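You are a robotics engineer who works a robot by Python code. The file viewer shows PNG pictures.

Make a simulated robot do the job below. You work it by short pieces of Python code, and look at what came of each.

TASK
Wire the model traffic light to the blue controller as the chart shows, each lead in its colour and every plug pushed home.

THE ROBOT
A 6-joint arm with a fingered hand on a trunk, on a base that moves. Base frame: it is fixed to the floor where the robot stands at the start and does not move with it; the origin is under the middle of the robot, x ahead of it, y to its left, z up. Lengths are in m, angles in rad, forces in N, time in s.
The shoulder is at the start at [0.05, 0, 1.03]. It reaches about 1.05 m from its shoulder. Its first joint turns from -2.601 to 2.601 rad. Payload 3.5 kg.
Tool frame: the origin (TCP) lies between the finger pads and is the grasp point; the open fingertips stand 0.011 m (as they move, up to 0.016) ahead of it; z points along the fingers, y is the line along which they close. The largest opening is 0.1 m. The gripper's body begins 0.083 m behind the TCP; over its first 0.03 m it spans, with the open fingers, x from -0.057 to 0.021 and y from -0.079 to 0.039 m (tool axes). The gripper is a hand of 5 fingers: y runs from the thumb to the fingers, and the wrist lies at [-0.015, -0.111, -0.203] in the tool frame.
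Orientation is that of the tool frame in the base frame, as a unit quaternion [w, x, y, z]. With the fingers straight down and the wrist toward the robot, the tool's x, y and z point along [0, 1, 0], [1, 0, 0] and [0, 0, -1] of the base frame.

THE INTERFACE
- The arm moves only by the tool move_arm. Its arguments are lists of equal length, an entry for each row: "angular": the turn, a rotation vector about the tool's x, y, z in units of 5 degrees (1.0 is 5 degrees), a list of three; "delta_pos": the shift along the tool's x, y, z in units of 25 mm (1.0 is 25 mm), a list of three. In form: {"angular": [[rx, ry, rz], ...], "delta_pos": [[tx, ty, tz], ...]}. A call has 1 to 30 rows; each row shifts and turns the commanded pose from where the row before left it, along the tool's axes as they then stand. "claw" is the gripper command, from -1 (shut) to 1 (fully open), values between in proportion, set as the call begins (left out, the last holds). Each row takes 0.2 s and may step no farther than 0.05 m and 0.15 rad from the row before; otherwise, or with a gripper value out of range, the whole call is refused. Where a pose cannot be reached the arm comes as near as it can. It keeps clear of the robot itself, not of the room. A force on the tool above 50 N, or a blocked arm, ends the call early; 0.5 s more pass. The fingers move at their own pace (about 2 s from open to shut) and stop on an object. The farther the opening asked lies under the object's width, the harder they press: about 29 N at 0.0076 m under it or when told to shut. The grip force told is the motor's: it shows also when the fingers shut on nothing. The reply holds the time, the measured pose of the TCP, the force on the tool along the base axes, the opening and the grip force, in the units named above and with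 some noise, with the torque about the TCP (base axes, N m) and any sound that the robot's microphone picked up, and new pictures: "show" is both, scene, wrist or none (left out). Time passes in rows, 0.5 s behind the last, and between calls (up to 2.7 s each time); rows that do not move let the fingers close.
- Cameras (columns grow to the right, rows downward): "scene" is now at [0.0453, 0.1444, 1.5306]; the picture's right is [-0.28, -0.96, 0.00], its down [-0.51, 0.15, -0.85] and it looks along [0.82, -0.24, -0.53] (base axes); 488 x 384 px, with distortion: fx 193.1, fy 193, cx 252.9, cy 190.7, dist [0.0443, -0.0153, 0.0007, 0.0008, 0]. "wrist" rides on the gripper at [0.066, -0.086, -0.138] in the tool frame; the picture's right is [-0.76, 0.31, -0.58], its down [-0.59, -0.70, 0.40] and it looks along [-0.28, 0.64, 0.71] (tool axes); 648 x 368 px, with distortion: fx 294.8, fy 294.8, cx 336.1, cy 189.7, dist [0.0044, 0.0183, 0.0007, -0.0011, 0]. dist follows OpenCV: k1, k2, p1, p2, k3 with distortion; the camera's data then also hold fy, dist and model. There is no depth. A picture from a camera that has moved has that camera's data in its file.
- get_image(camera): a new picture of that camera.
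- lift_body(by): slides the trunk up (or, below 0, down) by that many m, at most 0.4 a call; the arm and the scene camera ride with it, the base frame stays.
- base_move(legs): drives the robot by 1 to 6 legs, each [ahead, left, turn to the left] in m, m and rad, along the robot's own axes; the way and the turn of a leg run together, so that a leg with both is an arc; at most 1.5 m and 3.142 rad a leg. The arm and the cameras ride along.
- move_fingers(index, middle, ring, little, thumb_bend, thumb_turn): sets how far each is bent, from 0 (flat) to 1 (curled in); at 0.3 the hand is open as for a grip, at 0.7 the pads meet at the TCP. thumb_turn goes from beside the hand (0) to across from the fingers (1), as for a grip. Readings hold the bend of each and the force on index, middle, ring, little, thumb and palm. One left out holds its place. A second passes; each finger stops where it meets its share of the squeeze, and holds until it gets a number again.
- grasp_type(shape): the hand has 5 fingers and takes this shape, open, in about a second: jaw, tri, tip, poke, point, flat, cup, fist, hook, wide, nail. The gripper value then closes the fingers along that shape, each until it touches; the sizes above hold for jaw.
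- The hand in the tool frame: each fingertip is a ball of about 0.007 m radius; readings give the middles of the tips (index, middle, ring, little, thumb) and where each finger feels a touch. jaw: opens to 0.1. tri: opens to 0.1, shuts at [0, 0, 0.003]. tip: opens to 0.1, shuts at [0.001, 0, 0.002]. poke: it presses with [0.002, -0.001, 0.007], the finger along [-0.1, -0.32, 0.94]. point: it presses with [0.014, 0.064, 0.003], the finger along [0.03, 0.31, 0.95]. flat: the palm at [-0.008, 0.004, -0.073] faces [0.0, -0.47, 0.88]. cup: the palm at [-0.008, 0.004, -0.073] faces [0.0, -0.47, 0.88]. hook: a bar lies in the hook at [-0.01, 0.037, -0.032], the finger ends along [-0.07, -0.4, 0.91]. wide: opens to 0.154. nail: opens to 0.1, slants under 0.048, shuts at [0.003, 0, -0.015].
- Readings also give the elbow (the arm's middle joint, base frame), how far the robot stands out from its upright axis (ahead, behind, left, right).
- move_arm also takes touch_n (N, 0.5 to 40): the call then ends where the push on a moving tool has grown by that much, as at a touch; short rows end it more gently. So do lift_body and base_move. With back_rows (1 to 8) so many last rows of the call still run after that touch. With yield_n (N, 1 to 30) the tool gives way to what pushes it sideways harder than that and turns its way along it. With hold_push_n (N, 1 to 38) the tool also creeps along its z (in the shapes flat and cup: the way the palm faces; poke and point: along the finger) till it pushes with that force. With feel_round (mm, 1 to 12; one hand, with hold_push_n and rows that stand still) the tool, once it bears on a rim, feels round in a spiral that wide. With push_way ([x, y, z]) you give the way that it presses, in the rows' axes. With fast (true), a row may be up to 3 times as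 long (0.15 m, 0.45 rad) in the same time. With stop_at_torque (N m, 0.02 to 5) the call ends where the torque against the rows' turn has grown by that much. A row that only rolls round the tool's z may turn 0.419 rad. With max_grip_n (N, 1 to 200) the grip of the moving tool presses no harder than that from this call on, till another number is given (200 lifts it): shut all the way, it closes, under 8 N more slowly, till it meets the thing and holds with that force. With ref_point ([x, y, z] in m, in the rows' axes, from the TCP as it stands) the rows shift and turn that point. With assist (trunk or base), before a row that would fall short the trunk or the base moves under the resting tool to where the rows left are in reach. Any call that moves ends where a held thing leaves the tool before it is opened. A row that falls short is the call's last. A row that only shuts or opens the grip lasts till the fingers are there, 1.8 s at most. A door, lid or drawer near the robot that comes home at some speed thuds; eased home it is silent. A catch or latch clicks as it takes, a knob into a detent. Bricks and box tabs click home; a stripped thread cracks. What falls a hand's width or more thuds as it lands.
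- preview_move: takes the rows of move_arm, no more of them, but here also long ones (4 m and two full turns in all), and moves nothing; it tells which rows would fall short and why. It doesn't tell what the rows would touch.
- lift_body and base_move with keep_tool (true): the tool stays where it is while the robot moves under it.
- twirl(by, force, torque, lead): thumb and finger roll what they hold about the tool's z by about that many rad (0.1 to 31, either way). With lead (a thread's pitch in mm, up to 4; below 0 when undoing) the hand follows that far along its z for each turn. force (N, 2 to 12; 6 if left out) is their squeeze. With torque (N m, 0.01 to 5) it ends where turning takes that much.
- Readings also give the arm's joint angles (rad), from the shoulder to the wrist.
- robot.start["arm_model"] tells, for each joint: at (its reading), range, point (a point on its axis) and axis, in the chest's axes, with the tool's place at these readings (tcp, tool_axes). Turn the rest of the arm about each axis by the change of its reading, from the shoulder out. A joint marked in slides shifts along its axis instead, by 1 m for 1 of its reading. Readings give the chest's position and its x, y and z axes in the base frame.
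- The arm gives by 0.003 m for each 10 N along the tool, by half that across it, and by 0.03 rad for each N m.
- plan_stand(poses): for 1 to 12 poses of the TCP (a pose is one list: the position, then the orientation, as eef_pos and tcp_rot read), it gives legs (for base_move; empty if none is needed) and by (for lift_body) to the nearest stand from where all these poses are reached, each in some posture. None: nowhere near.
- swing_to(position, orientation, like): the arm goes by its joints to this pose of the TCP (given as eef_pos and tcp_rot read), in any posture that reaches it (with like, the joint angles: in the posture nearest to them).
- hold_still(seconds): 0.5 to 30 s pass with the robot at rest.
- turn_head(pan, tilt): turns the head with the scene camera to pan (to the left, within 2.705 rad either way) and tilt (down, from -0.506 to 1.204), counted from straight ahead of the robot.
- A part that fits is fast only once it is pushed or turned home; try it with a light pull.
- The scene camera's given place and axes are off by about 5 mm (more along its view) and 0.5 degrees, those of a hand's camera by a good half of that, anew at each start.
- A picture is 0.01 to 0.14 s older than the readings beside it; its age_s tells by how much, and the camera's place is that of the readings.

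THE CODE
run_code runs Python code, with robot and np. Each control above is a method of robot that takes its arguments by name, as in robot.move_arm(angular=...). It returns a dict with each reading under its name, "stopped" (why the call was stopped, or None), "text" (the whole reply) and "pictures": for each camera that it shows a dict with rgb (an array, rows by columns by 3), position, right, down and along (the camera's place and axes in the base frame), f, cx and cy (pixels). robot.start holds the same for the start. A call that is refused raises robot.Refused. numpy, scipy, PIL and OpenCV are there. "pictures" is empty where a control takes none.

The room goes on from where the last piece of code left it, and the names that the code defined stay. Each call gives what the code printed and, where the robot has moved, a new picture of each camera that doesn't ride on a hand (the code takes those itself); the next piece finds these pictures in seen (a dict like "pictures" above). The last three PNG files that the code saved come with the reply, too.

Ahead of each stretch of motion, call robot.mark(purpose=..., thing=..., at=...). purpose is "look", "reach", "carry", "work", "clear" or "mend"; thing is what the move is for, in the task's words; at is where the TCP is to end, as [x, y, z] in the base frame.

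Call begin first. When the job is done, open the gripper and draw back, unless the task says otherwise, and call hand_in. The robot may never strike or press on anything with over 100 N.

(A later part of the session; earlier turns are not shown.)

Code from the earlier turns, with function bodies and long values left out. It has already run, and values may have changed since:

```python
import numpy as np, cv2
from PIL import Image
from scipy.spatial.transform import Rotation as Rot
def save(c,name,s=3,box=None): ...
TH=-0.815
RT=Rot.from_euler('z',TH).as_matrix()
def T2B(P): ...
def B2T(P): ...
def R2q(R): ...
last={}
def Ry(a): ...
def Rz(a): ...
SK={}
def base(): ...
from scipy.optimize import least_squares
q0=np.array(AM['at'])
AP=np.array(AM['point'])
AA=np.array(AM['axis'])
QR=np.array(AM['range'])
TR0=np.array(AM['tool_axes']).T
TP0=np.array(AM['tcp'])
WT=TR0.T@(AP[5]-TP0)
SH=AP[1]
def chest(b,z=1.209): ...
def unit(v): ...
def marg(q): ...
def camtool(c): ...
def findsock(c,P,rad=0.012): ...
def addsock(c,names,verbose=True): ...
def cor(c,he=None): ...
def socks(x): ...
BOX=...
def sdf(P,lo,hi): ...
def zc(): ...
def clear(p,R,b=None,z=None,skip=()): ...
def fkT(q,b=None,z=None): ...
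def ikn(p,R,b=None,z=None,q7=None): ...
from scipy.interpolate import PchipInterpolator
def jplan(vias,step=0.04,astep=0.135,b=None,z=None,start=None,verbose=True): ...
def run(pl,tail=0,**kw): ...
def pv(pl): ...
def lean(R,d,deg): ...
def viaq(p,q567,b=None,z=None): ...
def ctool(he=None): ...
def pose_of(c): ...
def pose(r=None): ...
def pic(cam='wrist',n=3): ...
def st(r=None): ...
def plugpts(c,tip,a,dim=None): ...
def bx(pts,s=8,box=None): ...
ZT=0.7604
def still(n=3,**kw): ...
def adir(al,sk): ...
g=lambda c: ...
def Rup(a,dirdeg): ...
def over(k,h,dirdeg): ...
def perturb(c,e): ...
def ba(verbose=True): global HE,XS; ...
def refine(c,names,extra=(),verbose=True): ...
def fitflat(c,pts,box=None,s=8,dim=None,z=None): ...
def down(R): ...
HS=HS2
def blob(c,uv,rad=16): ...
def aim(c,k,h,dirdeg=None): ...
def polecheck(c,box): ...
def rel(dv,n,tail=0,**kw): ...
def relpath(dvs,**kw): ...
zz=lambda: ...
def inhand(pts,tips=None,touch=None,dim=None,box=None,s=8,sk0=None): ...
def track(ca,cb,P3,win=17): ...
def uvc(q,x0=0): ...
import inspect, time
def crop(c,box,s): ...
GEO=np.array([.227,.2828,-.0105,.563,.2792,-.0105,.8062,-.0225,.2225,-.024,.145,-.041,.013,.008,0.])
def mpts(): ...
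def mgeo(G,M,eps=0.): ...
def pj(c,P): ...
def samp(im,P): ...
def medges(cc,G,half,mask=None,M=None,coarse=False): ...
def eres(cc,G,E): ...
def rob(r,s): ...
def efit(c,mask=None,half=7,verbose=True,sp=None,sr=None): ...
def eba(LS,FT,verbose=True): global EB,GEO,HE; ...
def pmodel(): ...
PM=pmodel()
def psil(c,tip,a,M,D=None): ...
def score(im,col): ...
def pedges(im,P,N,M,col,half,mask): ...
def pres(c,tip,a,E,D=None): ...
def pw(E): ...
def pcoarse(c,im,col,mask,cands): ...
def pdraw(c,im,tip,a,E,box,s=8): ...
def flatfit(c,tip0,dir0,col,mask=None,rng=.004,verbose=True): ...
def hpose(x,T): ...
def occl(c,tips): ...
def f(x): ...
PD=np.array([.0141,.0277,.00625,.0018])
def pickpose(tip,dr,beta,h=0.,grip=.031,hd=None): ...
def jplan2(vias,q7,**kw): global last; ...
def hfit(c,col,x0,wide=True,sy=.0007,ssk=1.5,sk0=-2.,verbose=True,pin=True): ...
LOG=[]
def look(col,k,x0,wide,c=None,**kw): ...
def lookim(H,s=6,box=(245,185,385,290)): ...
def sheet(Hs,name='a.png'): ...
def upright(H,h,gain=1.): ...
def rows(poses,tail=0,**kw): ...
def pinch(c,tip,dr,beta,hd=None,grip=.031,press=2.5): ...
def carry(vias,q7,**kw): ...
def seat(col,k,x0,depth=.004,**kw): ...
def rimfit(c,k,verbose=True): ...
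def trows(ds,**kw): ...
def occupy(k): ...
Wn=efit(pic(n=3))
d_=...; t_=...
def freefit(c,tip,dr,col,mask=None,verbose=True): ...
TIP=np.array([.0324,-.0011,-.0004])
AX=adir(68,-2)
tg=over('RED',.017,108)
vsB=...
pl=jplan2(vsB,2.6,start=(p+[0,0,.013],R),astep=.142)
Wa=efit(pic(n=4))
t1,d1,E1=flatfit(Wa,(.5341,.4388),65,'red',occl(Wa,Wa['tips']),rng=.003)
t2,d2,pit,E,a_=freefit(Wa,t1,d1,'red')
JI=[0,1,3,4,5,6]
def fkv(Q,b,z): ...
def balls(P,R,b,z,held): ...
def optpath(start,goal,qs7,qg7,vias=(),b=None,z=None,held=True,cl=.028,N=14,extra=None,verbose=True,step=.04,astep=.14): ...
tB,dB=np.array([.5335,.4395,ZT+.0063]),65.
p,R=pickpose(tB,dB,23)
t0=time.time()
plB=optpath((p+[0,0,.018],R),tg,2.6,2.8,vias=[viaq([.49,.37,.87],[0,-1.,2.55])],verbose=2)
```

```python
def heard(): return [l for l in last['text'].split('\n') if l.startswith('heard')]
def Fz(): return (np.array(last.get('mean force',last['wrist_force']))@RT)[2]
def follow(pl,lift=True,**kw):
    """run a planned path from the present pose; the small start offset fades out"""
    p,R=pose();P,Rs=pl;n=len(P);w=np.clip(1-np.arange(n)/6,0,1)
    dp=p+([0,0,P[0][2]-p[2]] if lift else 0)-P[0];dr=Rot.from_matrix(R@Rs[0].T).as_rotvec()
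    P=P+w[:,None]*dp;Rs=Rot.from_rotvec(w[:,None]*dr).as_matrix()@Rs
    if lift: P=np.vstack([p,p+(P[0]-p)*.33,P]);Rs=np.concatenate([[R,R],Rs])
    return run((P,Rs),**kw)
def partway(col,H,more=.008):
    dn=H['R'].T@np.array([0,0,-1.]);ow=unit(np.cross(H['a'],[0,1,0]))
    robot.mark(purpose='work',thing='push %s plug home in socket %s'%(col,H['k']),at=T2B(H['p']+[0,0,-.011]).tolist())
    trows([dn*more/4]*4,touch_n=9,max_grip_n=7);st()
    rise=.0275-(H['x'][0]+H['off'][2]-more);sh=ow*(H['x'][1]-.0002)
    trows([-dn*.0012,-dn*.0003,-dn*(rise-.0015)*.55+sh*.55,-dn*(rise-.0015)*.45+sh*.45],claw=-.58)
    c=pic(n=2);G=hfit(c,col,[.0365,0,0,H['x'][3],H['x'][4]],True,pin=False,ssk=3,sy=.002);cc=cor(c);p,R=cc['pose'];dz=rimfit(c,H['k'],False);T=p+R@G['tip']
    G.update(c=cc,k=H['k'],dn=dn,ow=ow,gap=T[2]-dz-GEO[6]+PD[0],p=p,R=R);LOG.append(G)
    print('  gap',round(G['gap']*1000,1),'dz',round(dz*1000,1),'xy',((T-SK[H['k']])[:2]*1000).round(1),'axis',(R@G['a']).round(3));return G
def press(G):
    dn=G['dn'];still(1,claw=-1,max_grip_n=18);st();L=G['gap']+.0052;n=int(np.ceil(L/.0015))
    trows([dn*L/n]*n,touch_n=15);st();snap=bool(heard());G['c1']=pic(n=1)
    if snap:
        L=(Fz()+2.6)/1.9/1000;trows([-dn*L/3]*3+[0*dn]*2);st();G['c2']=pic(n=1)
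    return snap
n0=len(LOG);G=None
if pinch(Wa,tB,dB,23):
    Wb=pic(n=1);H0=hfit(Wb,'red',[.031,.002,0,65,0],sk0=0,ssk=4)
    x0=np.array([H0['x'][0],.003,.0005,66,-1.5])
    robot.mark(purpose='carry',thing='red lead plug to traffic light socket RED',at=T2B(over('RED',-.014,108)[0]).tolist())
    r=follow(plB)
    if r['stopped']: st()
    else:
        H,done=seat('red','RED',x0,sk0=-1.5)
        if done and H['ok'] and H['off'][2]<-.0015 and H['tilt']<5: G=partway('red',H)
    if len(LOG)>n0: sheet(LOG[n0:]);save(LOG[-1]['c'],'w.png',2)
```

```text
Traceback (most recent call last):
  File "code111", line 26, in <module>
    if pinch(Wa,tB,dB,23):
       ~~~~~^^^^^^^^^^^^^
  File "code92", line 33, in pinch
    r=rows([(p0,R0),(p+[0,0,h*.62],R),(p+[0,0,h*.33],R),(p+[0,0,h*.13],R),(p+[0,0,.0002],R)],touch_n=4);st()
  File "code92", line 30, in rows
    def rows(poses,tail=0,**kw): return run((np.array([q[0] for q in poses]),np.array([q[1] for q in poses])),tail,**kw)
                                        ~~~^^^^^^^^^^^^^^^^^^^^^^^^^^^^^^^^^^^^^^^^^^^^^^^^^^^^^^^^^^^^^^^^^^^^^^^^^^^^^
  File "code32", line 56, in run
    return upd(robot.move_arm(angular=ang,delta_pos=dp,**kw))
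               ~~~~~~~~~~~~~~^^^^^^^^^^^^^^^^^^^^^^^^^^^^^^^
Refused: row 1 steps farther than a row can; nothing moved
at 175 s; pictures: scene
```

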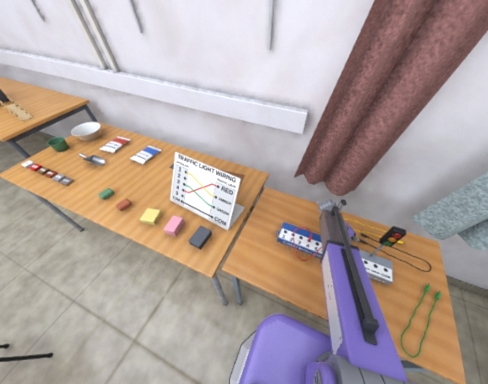

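```python
def pinch(c,tip,dr,beta,hd=None,grip=.031,press=2.5,mg=5):
    p0,R0=c['pose'];p,R=pickpose(tip,dr,beta,0,grip,hd);h=p0[2]-p[2];rv=Rot.from_matrix(R@R0.T).as_rotvec();m=int(np.ceil(np.linalg.norm(rv)/.11));m=max(m,1)
    L=[(p0,R0)]+[(p0+(p+[0,0,h*.62]-p0)*i/m,Rot.from_rotvec(rv*i/m).as_matrix()@R0) for i in range(1,m+1)]
    r=rows(L+[(p+[0,0,h*.33],R),(p+[0,0,h*.13],R),(p+[0,0,.0002],R)],touch_n=4);st()
    if r['stopped']: return False
    r=still(1,hold_push_n=press,push_way=down(R));st()
    r=still(1,claw=-1,max_grip_n=mg,hold_push_n=press,push_way=down(R));st()
    return .005<r['gripper_width']<.0145
n0=len(LOG);G=None
if pinch(Wa,tB,dB,23):
    Wb=pic(n=1);H0=hfit(Wb,'red',[.031,.002,0,65,0],sk0=0,ssk=4)
    x0=np.array([H0['x'][0],.003,.0005,66,-1.5])
    robot.mark(purpose='carry',thing='red lead plug to traffic light socket RED',at=T2B(over('RED',-.014,108)[0]).tolist())
    r=follow(plB)
    if r['stopped']: st()
    else:
        H,done=seat('red','RED',x0,sk0=-1.5)
        if done and H['ok'] and H['off'][2]<-.0015 and H['tilt']<5: G=partway('red',H)
    if len(LOG)>n0: sheet(LOG[n0:]);save(LOG[-1]['c'],'w.png',2)
```

```text
stop None t 176.4 p [0.5229 0.4125 0.7539] rd [1.5 0.1 1.2] F [ 0.  -0.7  0.8] w 0.0238 gf 0.1 ff [0.7, 0.0, 0.0, 0.0, 0.0, 0.0] q [-0.147, 1.138, 0.0, 0.171, -0.771, -1.323, 2.564]
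stop None t 176.8 p [0.5229 0.4123 0.7539] rd [1.5 0.1 1. ] F [ 1.2 -0.   2. ] w 0.0238 gf 0.0 ff [1.7, 0.0, 0.0, 0.0, 0.0, 0.0] q [-0.147, 1.138, 0.0, 0.171, -0.771, -1.325, 2.564]
stop None t 178.8 p [0.5228 0.4115 0.7543] rd [ 1.9  2.1 -0.6] F [-1.   1.7  4.4] w 0.0063 gf 4.8 ff [7.6, 0.0, 0.0, 0.0, 8.4, 0.0] q [-0.148, 1.136, 0.0, 0.171, -0.771, -1.323, 2.566]
hfit tip [29.5 -4.6 -7.5] grip,out,side [26.9 -3.1 -2.7] al,sk [66.7 -1.8] n [21 10  0 10  2] res [-0.11, -0.16, None, 0.64, -0.15] inl 0.72
hfit tip [27.1 -0.4 -0.3] grip,out,side [27.7  5.   1.2] al,sk [68.  -1.2] n [20 10  6 14  3] res [-0.02, -0.01, -0.0, 0.21, -0.09] inl 1.0
efit n 277 inl 0.93 med 0.13 tcp shift [-0.3  0.  -1. ] rot [-0.6 -0.9 -1.5]
  t 185.4 tip-socket [-0.3  5.1 21.6] axis [-0.016 -0.007 -1.   ] tilt 1.0 ok True w 0.0053 ff [5.1, 0.1, 0.0, 0.0, 5.0, 0.0] F [-0.9  0.1  0.3] stop None []
hfit tip [27.1 -0.2 -0.3] grip,out,side [27.6  5.3  1.3] al,sk [68.5 -1.1] n [22 10  6 14  3] res [0.0, 0.01, 0.01, 0.24, -0.05] inl 1.0
efit n 228 inl 0.81 med 0.17 tcp shift [ 0.3 -0.  -0.3] rot [-1.6 -0.2 -2.4]
  t 186.6 tip-socket [-0.7  0.2  3.7] axis [-0.005 -0.013 -1.   ] tilt 0.8 ok True w 0.0052 ff [5.0, 0.1, 0.0, 0.0, 5.0, 0.0] F [ 0.5 -0.3 -0.2] stop None []
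hfit tip [26.6 -0.7  0.1] grip,out,side [27.3  5.3  1.2] al,sk [67.7 -2.1] n [23 10  6  0  0] res [-0.02, 0.02, -0.03, None, None] inl 0.97
efit n 209 inl 0.74 med 0.28 tcp shift [-0.2  0.7 -0.5] rot [-4.1 -0.1 -4.1]
  t 189.2 tip-socket [ 0.3  0.1 -3.6] axis [ 0.008  0.004 -1.   ] tilt 0.5 ok False w 0.0051 ff [5.1, 0.0, 0.0, 0.0, 4.6, 0.0] F [-0.6 -0.2  0.9] stop stopped in row 9: the force on the tool changed by ["stopped in row 9: the force on the tool changed by as much as was asked; the commanded pose now lies on the row's line, as far along as the tool got"]
at 189 s; pictures: scene, a.png, w.png
```

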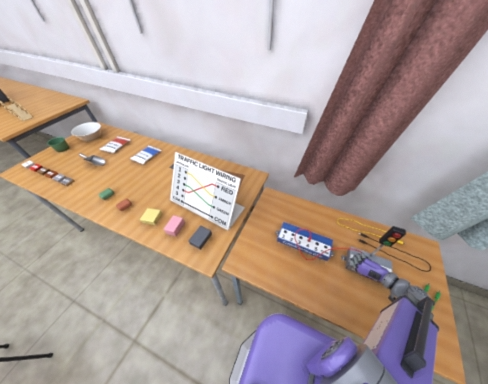

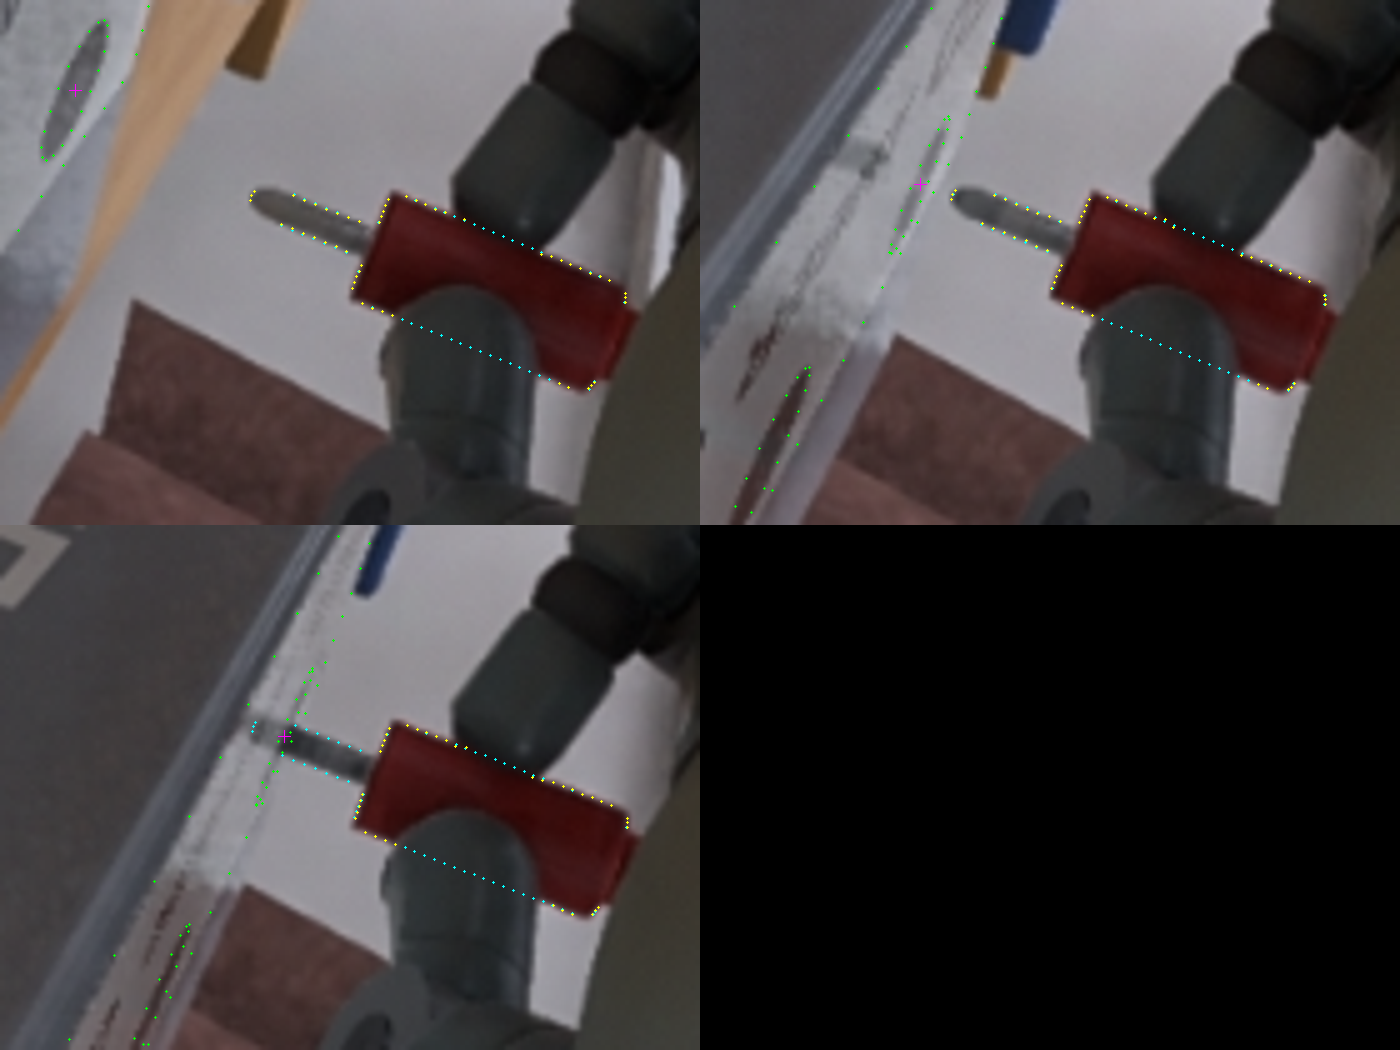

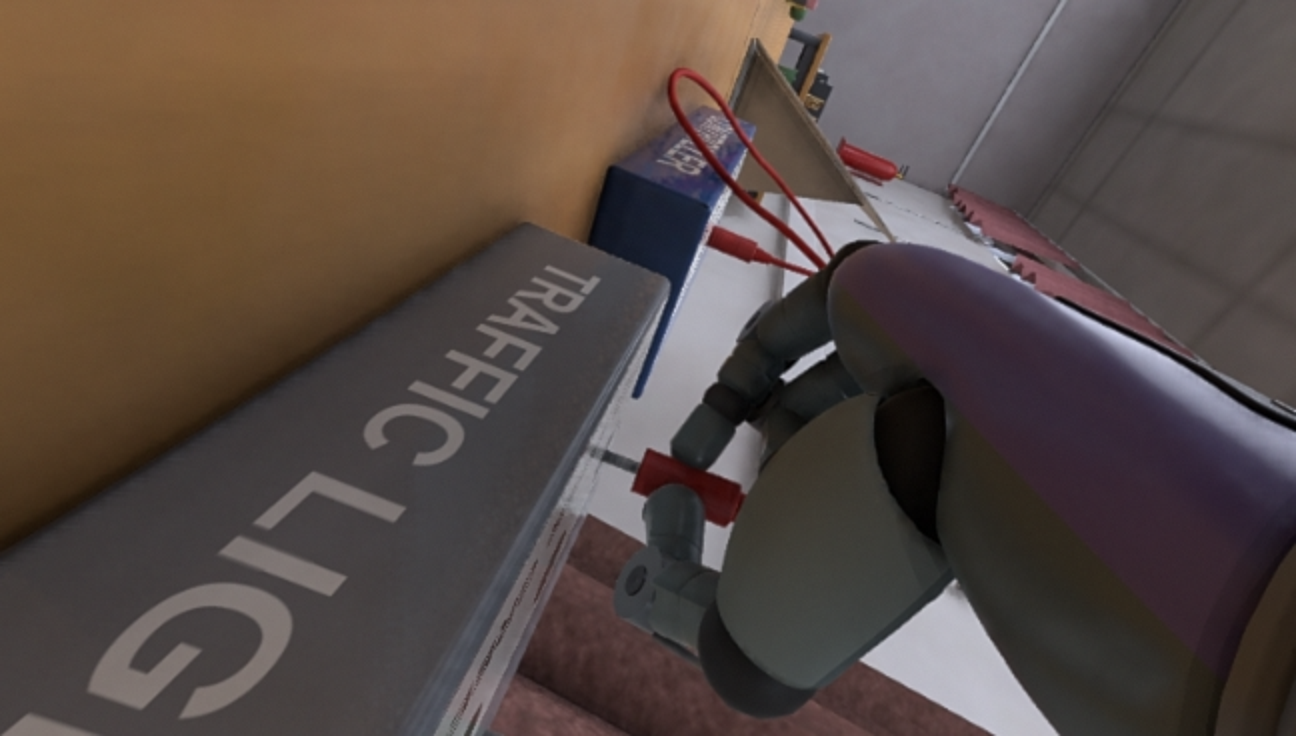

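```python
G=partway('red',H,.0085);sheet([G]);save(G['c'],'w.png',2)
```

```text
stop None t 190.4 p [0.5609 0.2885 0.8192] rd [ 0.3 -1.2 -0.2] F [ 0.4 -0.7  6.8] w 0.0045 gf 6.7 ff [7.7, 0.0, 0.1, 0.1, 7.0, 0.0] q [0.614, 0.965, 0.0, 0.052, 1.311, -1.433, 2.805]
hfit tip [37.2 -1.  -2.1] grip,out,side [36.3  0.3 -0. ] al,sk [70.6 -1.8] n [44 10  6  0  0] res [-0.08, 0.04, 0.13, None, None] inl 1.0
  gap 5.1 dz 1.1 xy [ 0.5 -0.7] axis [ 0.026 -0.041 -0.999]
at 192 s; pictures: scene, a.png, w.png
```

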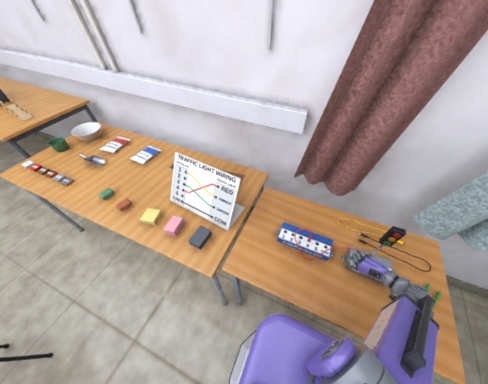

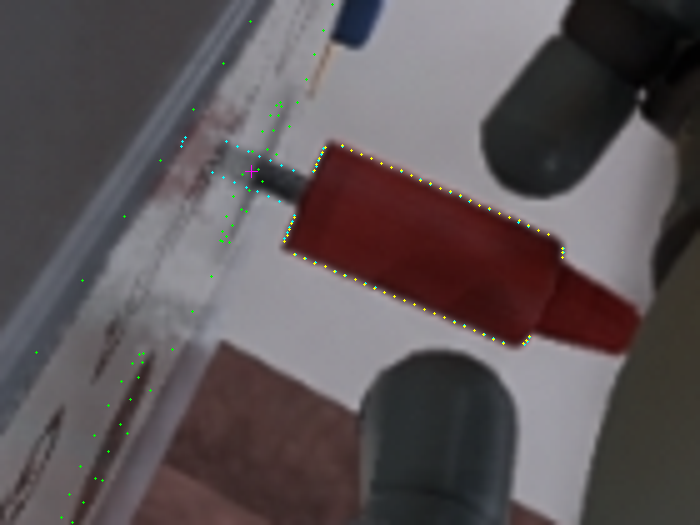

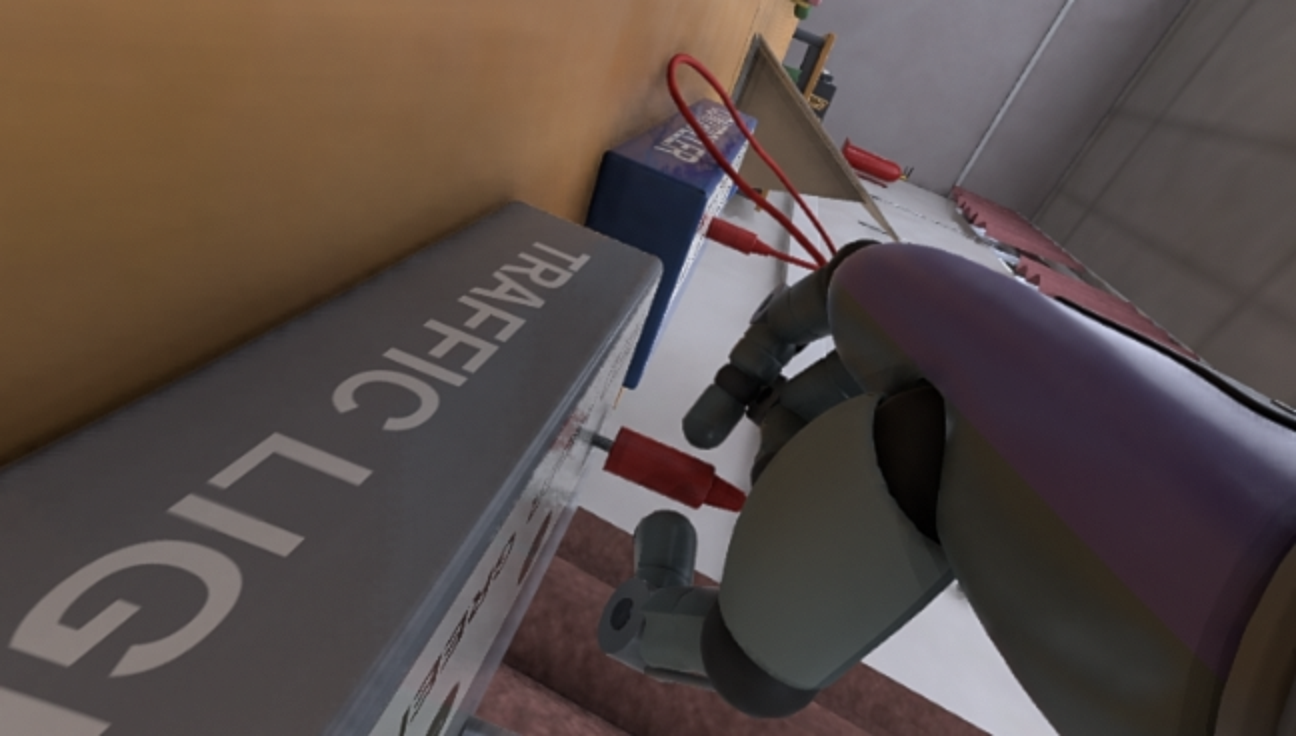

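```python
snap=press(G);print(snap)
Image.fromarray(np.vstack([crop(G[k_],(260,190,400,280),7) for k_ in('c1','c2') if k_ in G])).save('a.png')
S_=pic('scene',5);save(S_,'s.png',7,(250,190,450,330))
```

```text
stop None t 193.3 p [0.5576 0.2933 0.831 ] rd [ 2.2 -0.3 -2.2] F [-0.4 -0.4  0.4] w 0.0061 gf 18.4 ff [16.7, 0.0, 0.0, 0.0, 16.3, 0.0] q [0.604, 0.986, 0.0, 0.047, 1.312, -1.429, 2.826]
stop None t 194.9 p [0.557  0.2917 0.8249] rd [ 1.7 -0.2 -1.6] F [-0.7 -0.9  9.4] w 0.0056 gf 18.0 ff [18.5, 0.0, 0.0, 0.1, 18.5, 0.0] q [0.604, 0.974, 0.0, 0.052, 1.314, -1.428, 2.815]
    ['heard: snap']
stop None t 196.0 p [0.5574 0.2923 0.8251] rd [ 1.2 -0.2 -1.1] F [ 0.  -1.5 -0. ] w 0.0055 gf 18.1 ff [17.4, 0.0, 0.0, 0.1, 17.3, 0.0] q [0.604, 0.977, 0.0, 0.051, 1.314, -1.428, 2.815]
True
at 196 s; pictures: scene, a.png, s.png
```

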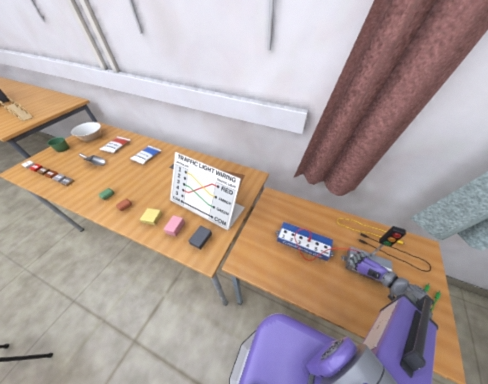

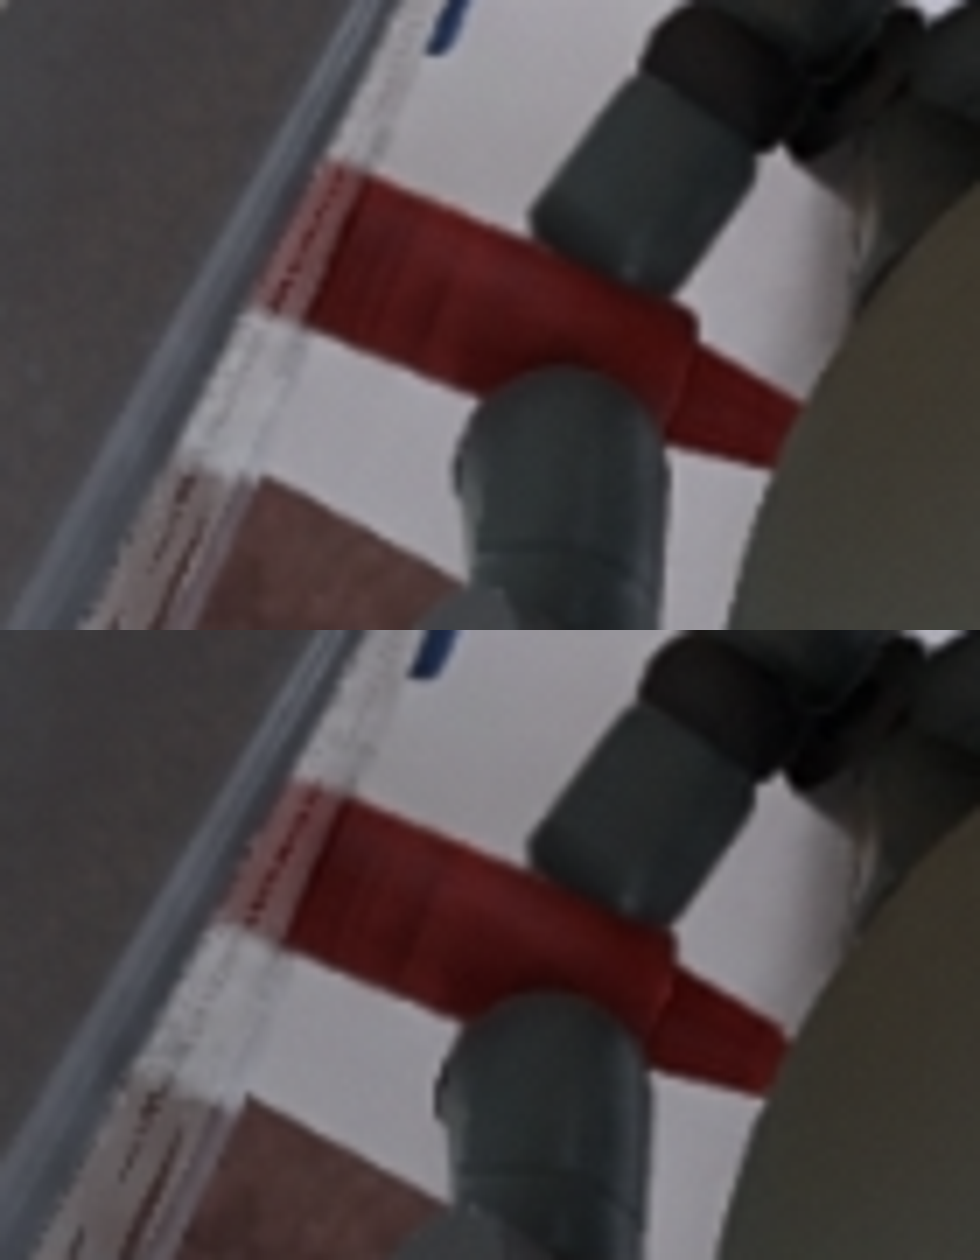

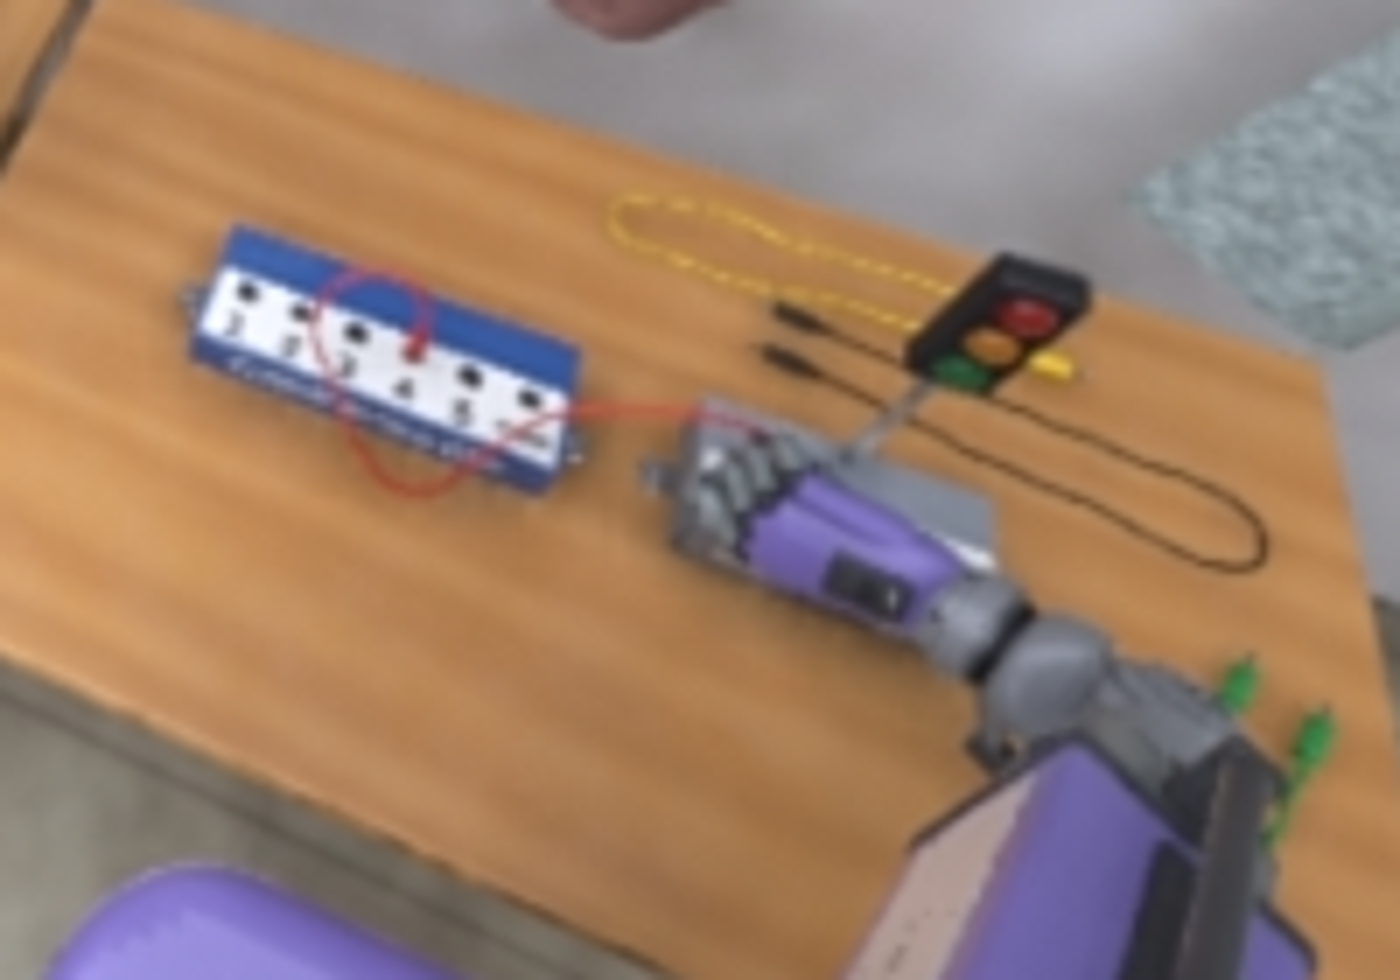

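```python
dn=G['dn'];trows([-dn*.002,0*dn,0*dn]);st();c2=pic(n=1)
def release(G,back=.03,up=.03):
    p,R=pose();o=R@G['ow'];robot.mark(purpose='clear',thing='plug in socket '+G['k'],at=T2B(p-o*back+[0,0,up]).tolist())
    return rows([(p,R),(p,R),(p-o*back*.3+[0,0,.001],R),(p-o*back*.75+[0,0,up*.35],R),(p-o*back+[0,0,up],R)],claw=-.53)
release(G,.035,.035);st();occupy('RED')
Wh=efit(pic(n=2));save(Wh,'w.png',2);Image.fromarray(crop(c2,(260,190,400,280),7)).save('a.png')
S_=pic('scene',5);save(S_,'s.png',7,(250,190,450,330))
ty=[flatfit(Wn,t_,1,'yellow',rng=.008) for t_ in((.79,.477),(.79,.517))]
```

```text
stop None t 196.7 p [0.5578 0.2933 0.8264] rd [ 1.3 -0.8 -0.2] F [ 0.2 -1.4 -1.9] w 0.0054 gf 18.4 ff [16.9, 0.0, 0.0, 0.1, 17.1, 0.0] q [0.604, 0.979, 0.0, 0.049, 1.316, -1.428, 2.815]
stop None t 199.0 p [0.5682 0.2603 0.8636] rd [ 2.  -0.6 -1.5] F [-0.1  0.2  0.5] w 0.0236 gf 0.0 ff [0.0, 0.0, 0.1, 0.0, 0.0, 0.0] q [0.67, 1.018, 0.0, 0.012, 1.276, -1.491, 2.841]
efit n 284 inl 0.92 med 0.13 tcp shift [ 0.2 -0.  -1.3] rot [-0.2 -1.3 -2.2]
flat tip [0.7941 0.4801 0.7666] dir 2.6 n [36 10  0 12  0] mean res [0.27, -0.0, None, 0.39, None]
flat tip [0.7935 0.52   0.7666] dir 2.0 n [44  5  1  4  0] mean res [0.19, 0.03, 0.75, -0.16, None]
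at 199 s; pictures: scene, w.png, a.png, s.png
```

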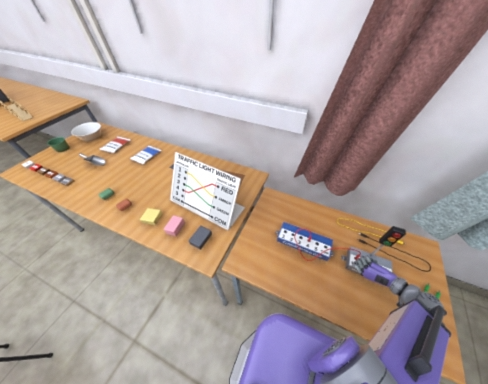

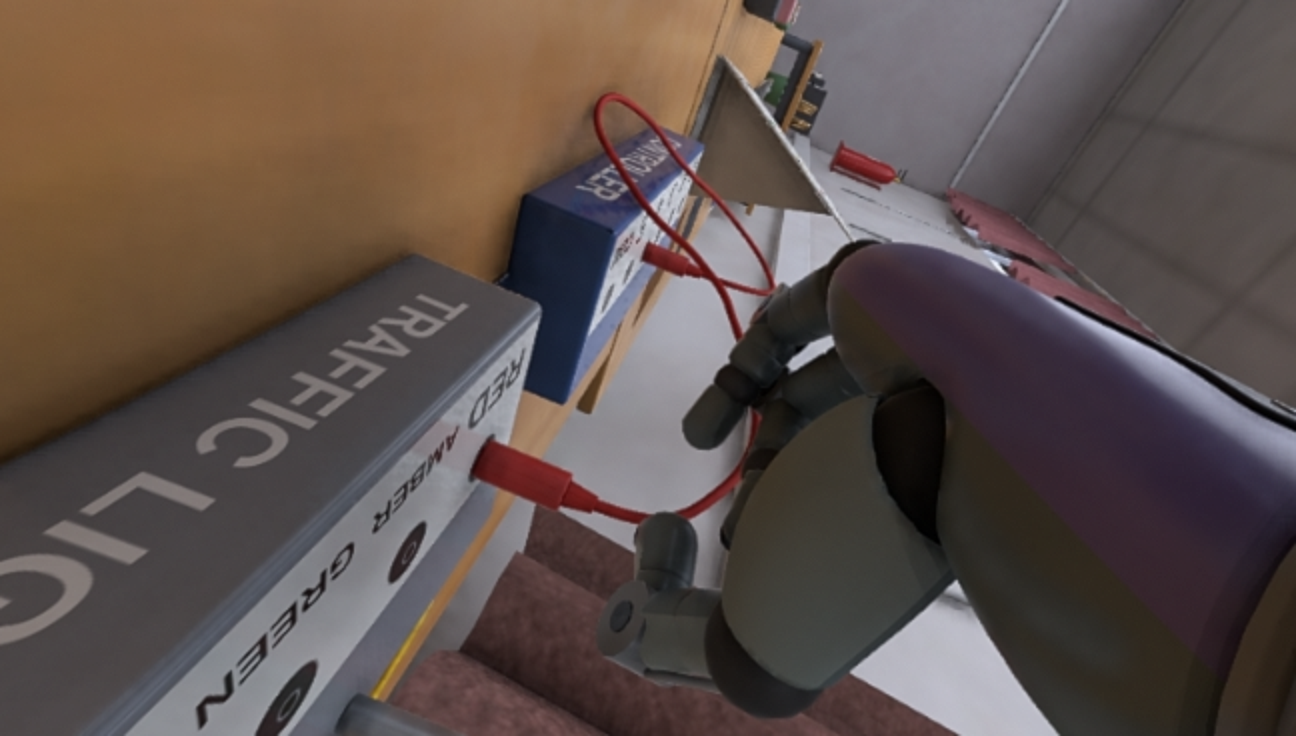

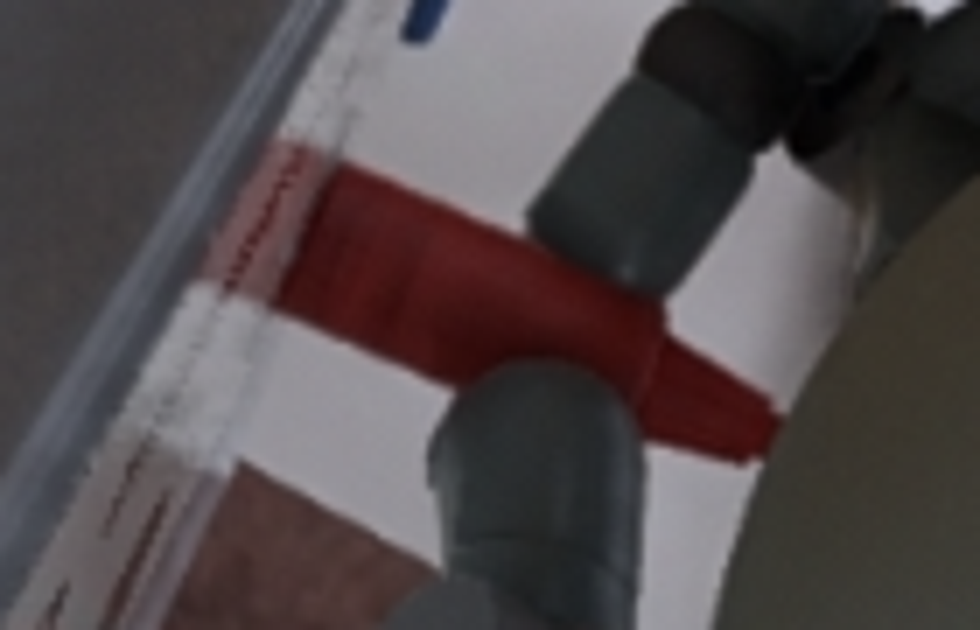

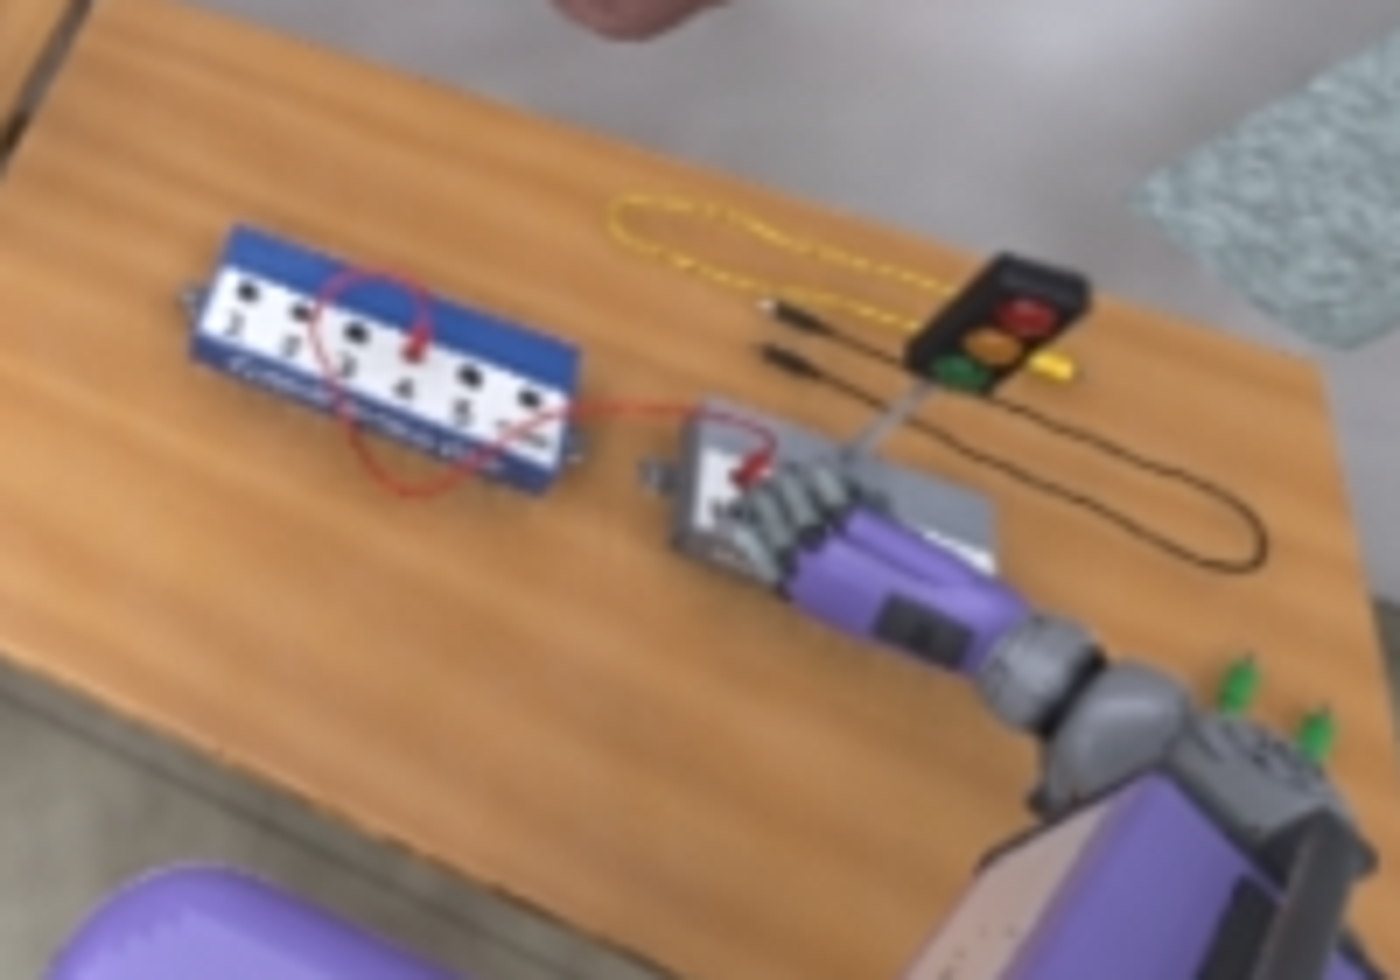

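```python
yA=np.array([.793,.4795,ZT+.0063]);yB=np.array([.7925,.5195,ZT+.0063])
for b in((.40,-.14,90),(.38,-.13,90),(.36,-.12,90),(.38,-.11,90),(.34,-.10,90),(.38,-.12,70)):
    for t_ in(yB,yA):
        p,R=pickpose(t_,2,24);print(b,ikn(p,R,b,q7=3).round(3)[[0,1,3,4,5,6]],ikn(p+[0,0,.04],R,b,q7=3).round(3)[3:],clear(p,R,b)[1:4])
for b in((.38,-.12,90),(.47,-.26,90),(.47,-.33,90),(.40,-.30,90)):
    print(b,'AMB',[ikn(*over('AMB',0,d_),b).round(2)[3:] for d_ in(112,122)],'1',[ikn(*over('1',0,d_),b).round(2)[3:] for d_ in(-3,10)])
for d_ in(105,112,118,125): print(d_,clear(*over('AMB',-.01,d_))[:4])
print(robot.start['text'][:1500] if 'text' in robot.start else robot.start.keys())
```

```text
(0.4, -0.14, 90) [ 0.354  1.223  0.332 -0.565 -1.731  2.951] [ 0.32  -0.57  -1.771  2.925] [(0.001, 'table', 'thumb'), (0.022, 'curt2', 'cam'), (0.048, 'pole', 'link')]
(0.4, -0.14, 90) [ 0.374  1.207  0.297 -0.573 -1.707  2.944] [ 0.284 -0.577 -1.748  2.917] [(0.001, 'table', 'thumb'), (0.037, 'pole', 'link'), (0.051, 'curt2', 'cam')]
(0.38, -0.13, 90) [ 0.383  1.222  0.33  -0.579 -1.715  2.928] [ 0.318 -0.583 -1.755  2.902] [(0.003, 'head', 'link'), (0.022, 'curt2', 'cam'), (0.053, 'pole', 'link')]
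(0.38, -0.13, 90) [ 0.404  1.206  0.296 -0.587 -1.691  2.92 ] [ 0.282 -0.591 -1.732  2.892] [(0.001, 'table', 'thumb'), (0.042, 'pole', 'link'), (0.051, 'curt2', 'cam')]
(0.36, -0.12, 90) [ 0.412  1.222  0.329 -0.592 -1.7    2.905] [ 0.316 -0.596 -1.739  2.878] [(0.012, 'head', 'link'), (0.022, 'curt2', 'cam'), (0.059, 'pole', 'link')]
(0.36, -0.12, 90) [ 0.435  1.206  0.295 -0.601 -1.674  2.896] [ 0.282 -0.604 -1.715  2.868] [(0.001, 'table', 'thumb'), (0.046, 'pole', 'link'), (0.051, 'curt2', 'cam')]
(0.38, -0.11, 90) [ 0.393  1.214  0.313 -0.583 -1.704  2.924] [ 0.3   -0.587 -1.744  2.897] [(0.006, 'head', 'link'), (0.022, 'curt2', 'cam'), (0.057, 'pole', 'link')]
(0.38, -0.11, 90) [ 0.415  1.197  0.279 -0.592 -1.678  2.916] [ 0.265 -0.595 -1.719  2.888] [(0.001, 'table', 'thumb'), (0.044, 'pole', 'link'), (0.051, 'curt2', 'cam')]
(0.34, -0.1, 90) [ 0.447  1.217  0.32  -0.607 -1.678  2.88 ] [ 0.307 -0.61  -1.717  2.852] [(0.022, 'curt2', 'cam'), (0.022, 'head', 'link'), (0.067, 'pole', 'link')]
(0.34, -0.1, 90) [ 0.472  1.201  0.286 -0.617 -1.651  2.87 ] [ 0.273 -0.62  -1.692  2.841] [(0.011, 'head', 'link'), (0.051, 'curt2', 'cam'), (0.053, 'pole', 'link')]
(0.38, -0.12, 70) [ 0.017  1.217  0.318 -0.57  -1.72   2.945] [ 0.305 -0.575 -1.76   2.918] [(0.001, 'table', 'thumb'), (0.022, 'curt2', 'cam'), (0.052, 'pole', 'link')]
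(0.38, -0.12, 70) [ 0.037  1.2    0.284 -0.579 -1.695  2.937] [ 0.27  -0.582 -1.737  2.91 ] [(0.001, 'table', 'thumb'), (0.04, 'pole', 'link'), (0.051, 'curt2', 'cam')]
(0.38, -0.12, 90) AMB [array([ 0.06,  1.04, -1.83,  2.69]), array([ 0.08,  0.95, -1.95,  2.65])] 1 [array([ 0.03, -1.17, -1.64,  0.93]), array([-0.01, -1.28, -1.48,  0.93])]
(0.47, -0.26, 90) AMB [array([ 0.08,  1.24, -1.56,  2.84]), array([ 0.11,  1.16, -1.71,  2.82])] 1 [array([ 0.16, -1.23, -1.61,  0.77]), array([ 0.12, -1.33, -1.42,  0.75])]
(0.47, -0.33, 90) AMB [array([ 0.13,  1.28, -1.51,  2.91]), array([ 0.16,  1.2 , -1.66,  2.89])] 1 [array([ 0.21, -1.27, -1.55,  0.71]), array([ 0.17, -1.36, -1.36,  0.69])]
(0.4, -0.3, 90) AMB [array([ 0.14,  1.22, -1.63,  2.89]), array([ 0.18,  1.14, -1.77,  2.85])] 1 [array([ 0.15, -1.29, -1.49,  0.74]), array([ 0.11, -1.4 , -1.29,  0.73])]
105 [(0.008, 'plugRED', 'idx'), (0.013, 'tlb', 'thumb'), (0.024, 'pole', 'thumb'), (0.034, 'table', 'cam')]
112 [(0.012, 'plugRED', 'idx'), (0.013, 'tlb', 'thumb'), (0.02, 'pole', 'thumb'), (0.034, 'table', 'cam')]
118 [(0.013, 'tlb', 'thumb'), (0.015, 'plugRED', 'idx'), (0.016, 'pole', 'thumb'), (0.034, 'table', 'cam')]
125 [(0.011, 'pole', 'thumb'), (0.013, 'tlb', 'thumb'), (0.018, 'plugRED', 'idx'), (0.034, 'table', 'cam')]
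t: 0.0
eef_pos: [0.7059, -0.2339, 0.9035]
tcp_rot: [0.0, 0.707, 0.707, -0.001]
wrist_force: [0.2, -0.7, 0.5]
ft_torque: [-0.01, 0.0, 0.02]
gripper_width: 0.0999
gripper_force: 0.1
shape: jaw
bend: [0.3, 0.3, 0.3, 0.3, 0.3, 0.98]
finger forces: [0.1, 0.1, 0.0, 0.0, 0.0, 0.1]
fingertips: [[0.0061, 0.055, -0.0005], [-0.0109, 0.057, 0.0042], [-0.0286, 0.057, -0.0006], [-0.043, 0.0528, -0.0214], [0.0001, -0.0578, 0.0031]]
joint angles: [0.429, 1.698, 0.0, 0.124, 0.283, -1.114, -0.478]
elbow: [0.5063, -0.2083, 1.0942]
trunk travel left (down, up): [-0.525, 0.185]
robot x, y, heading: [0.0004, -0.0009, 0.004]
stands out: [0.777, 0.31, 0.31, 0.31]
chest position: [0.0009, 0.0007, 1.0301]
chest axes: [[1.0, 0.0, -0.0008], [0.0, 1.0, -0.0001], [0.0008, 0.0001, 1.0]]
head pan, tilt: [-0.281, 0.553]
at 199 s; pictures: none, as the robot has not moved
```

```python
def ask(poses):
    r=robot.plan_stand(poses=[list(T2B(p))+R2q(RT@R) for p,R in poses]);x,y,h=last['robot x, y, heading']
    if r.get('legs') is None: return r['text'][:200]
    for a_,l_,t_ in r['legs']:
        k=1 if abs(t_)<1e-6 else np.sin(t_/2)/(t_/2);m=h+t_/2;x+=k*(a_*np.cos(m)-l_*np.sin(m));y+=k*(a_*np.sin(m)+l_*np.cos(m));h+=t_
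    return B2T([x,y,0])[:2].round(3),round(np.degrees(h-TH),1),r.get('by'),r['text'][:120]
print(ask([pickpose(yB,2,24)]))
for v_ in(.55,.6,.65,.7,.75,.8):
    print(v_,ask([pickpose(np.array([.58,v_,0]),2,24,.15)]))
for b in((.375,-.11,120),(.38,-.11,130),(.385,-.115,120),(.37,-.12,110)):
  for hd in(2,6):
    p,R=pickpose(yB,2,24,hd=hd);print(b,hd,ikn(p,R,b,q7=3).round(3)[[0,1,3,4,5,6]],[c_ for c_ in clear(p,R,b) if c_[1] in('head','curt2')],round(np.hypot(b[0]-.053,b[1]-.027),3))
save(pic('scene',3),'s.png',2.6)
```

```text
(array([ 0.547, -0.037]), np.float64(90.1), -0.1, 'legs: [[0.225, -0.075, 0.0]]\nby: -0.1')
0.55 (array([ 0.397, -0.037]), np.float64(90.1), 0.0, 'legs: [[0.225, 0.075, 0.0]]\nby: 0.0')
0.6 (array([0.397, 0.038]), np.float64(90.1), 0.0, 'legs: [[0.3, 0.075, 0.0]]\nby: 0.0')
0.65 (array([0.397, 0.038]), np.float64(90.1), 0.0, 'legs: [[0.3, 0.075, 0.0]]\nby: 0.0')
0.7 (array([0.397, 0.038]), np.float64(90.1), 0.0, 'legs: [[0.3, 0.075, 0.0]]\nby: 0.0')
0.75 legs: None
by: None
0.8 legs: None
by: None
(0.375, -0.11, 120) 2 [ 0.949  1.222  0.33  -0.598 -1.693  2.894] [(0.016, 'head', 'link'), (0.022, 'curt2', 'cam')] 0.35
(0.375, -0.11, 120) 6 [ 0.944  1.218  0.321 -0.625 -1.655  2.846] [(0.019, 'head', 'link'), (0.027, 'curt2', 'cam')] 0.35
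(0.38, -0.11, 130) 2 [ 1.124  1.224  0.335 -0.598 -1.695  2.893] [(0.016, 'head', 'link'), (0.022, 'curt2', 'cam')] 0.355
(0.38, -0.11, 130) 6 [ 1.119  1.22   0.326 -0.625 -1.657  2.845] [(0.019, 'head', 'link'), (0.027, 'curt2', 'cam')] 0.355
(0.385, -0.115, 120) 2 [ 0.935  1.222  0.33  -0.592 -1.701  2.906] [(0.011, 'head', 'link'), (0.022, 'curt2', 'cam')] 0.361
(0.385, -0.115, 120) 6 [ 0.93   1.218  0.321 -0.619 -1.663  2.858] [(0.015, 'head', 'link'), (0.027, 'curt2', 'cam')] 0.361
(0.37, -0.12, 110) 2 [ 0.768  1.224  0.334 -0.595 -1.698  2.898] [(0.014, 'head', 'link'), (0.022, 'curt2', 'cam')] 0.349
(0.37, -0.12, 110) 6 [ 0.763  1.22   0.325 -0.623 -1.66   2.85 ] [(0.017, 'head', 'link'), (0.027, 'curt2', 'cam')] 0.349
at 199 s; pictures: scene, s.png
```

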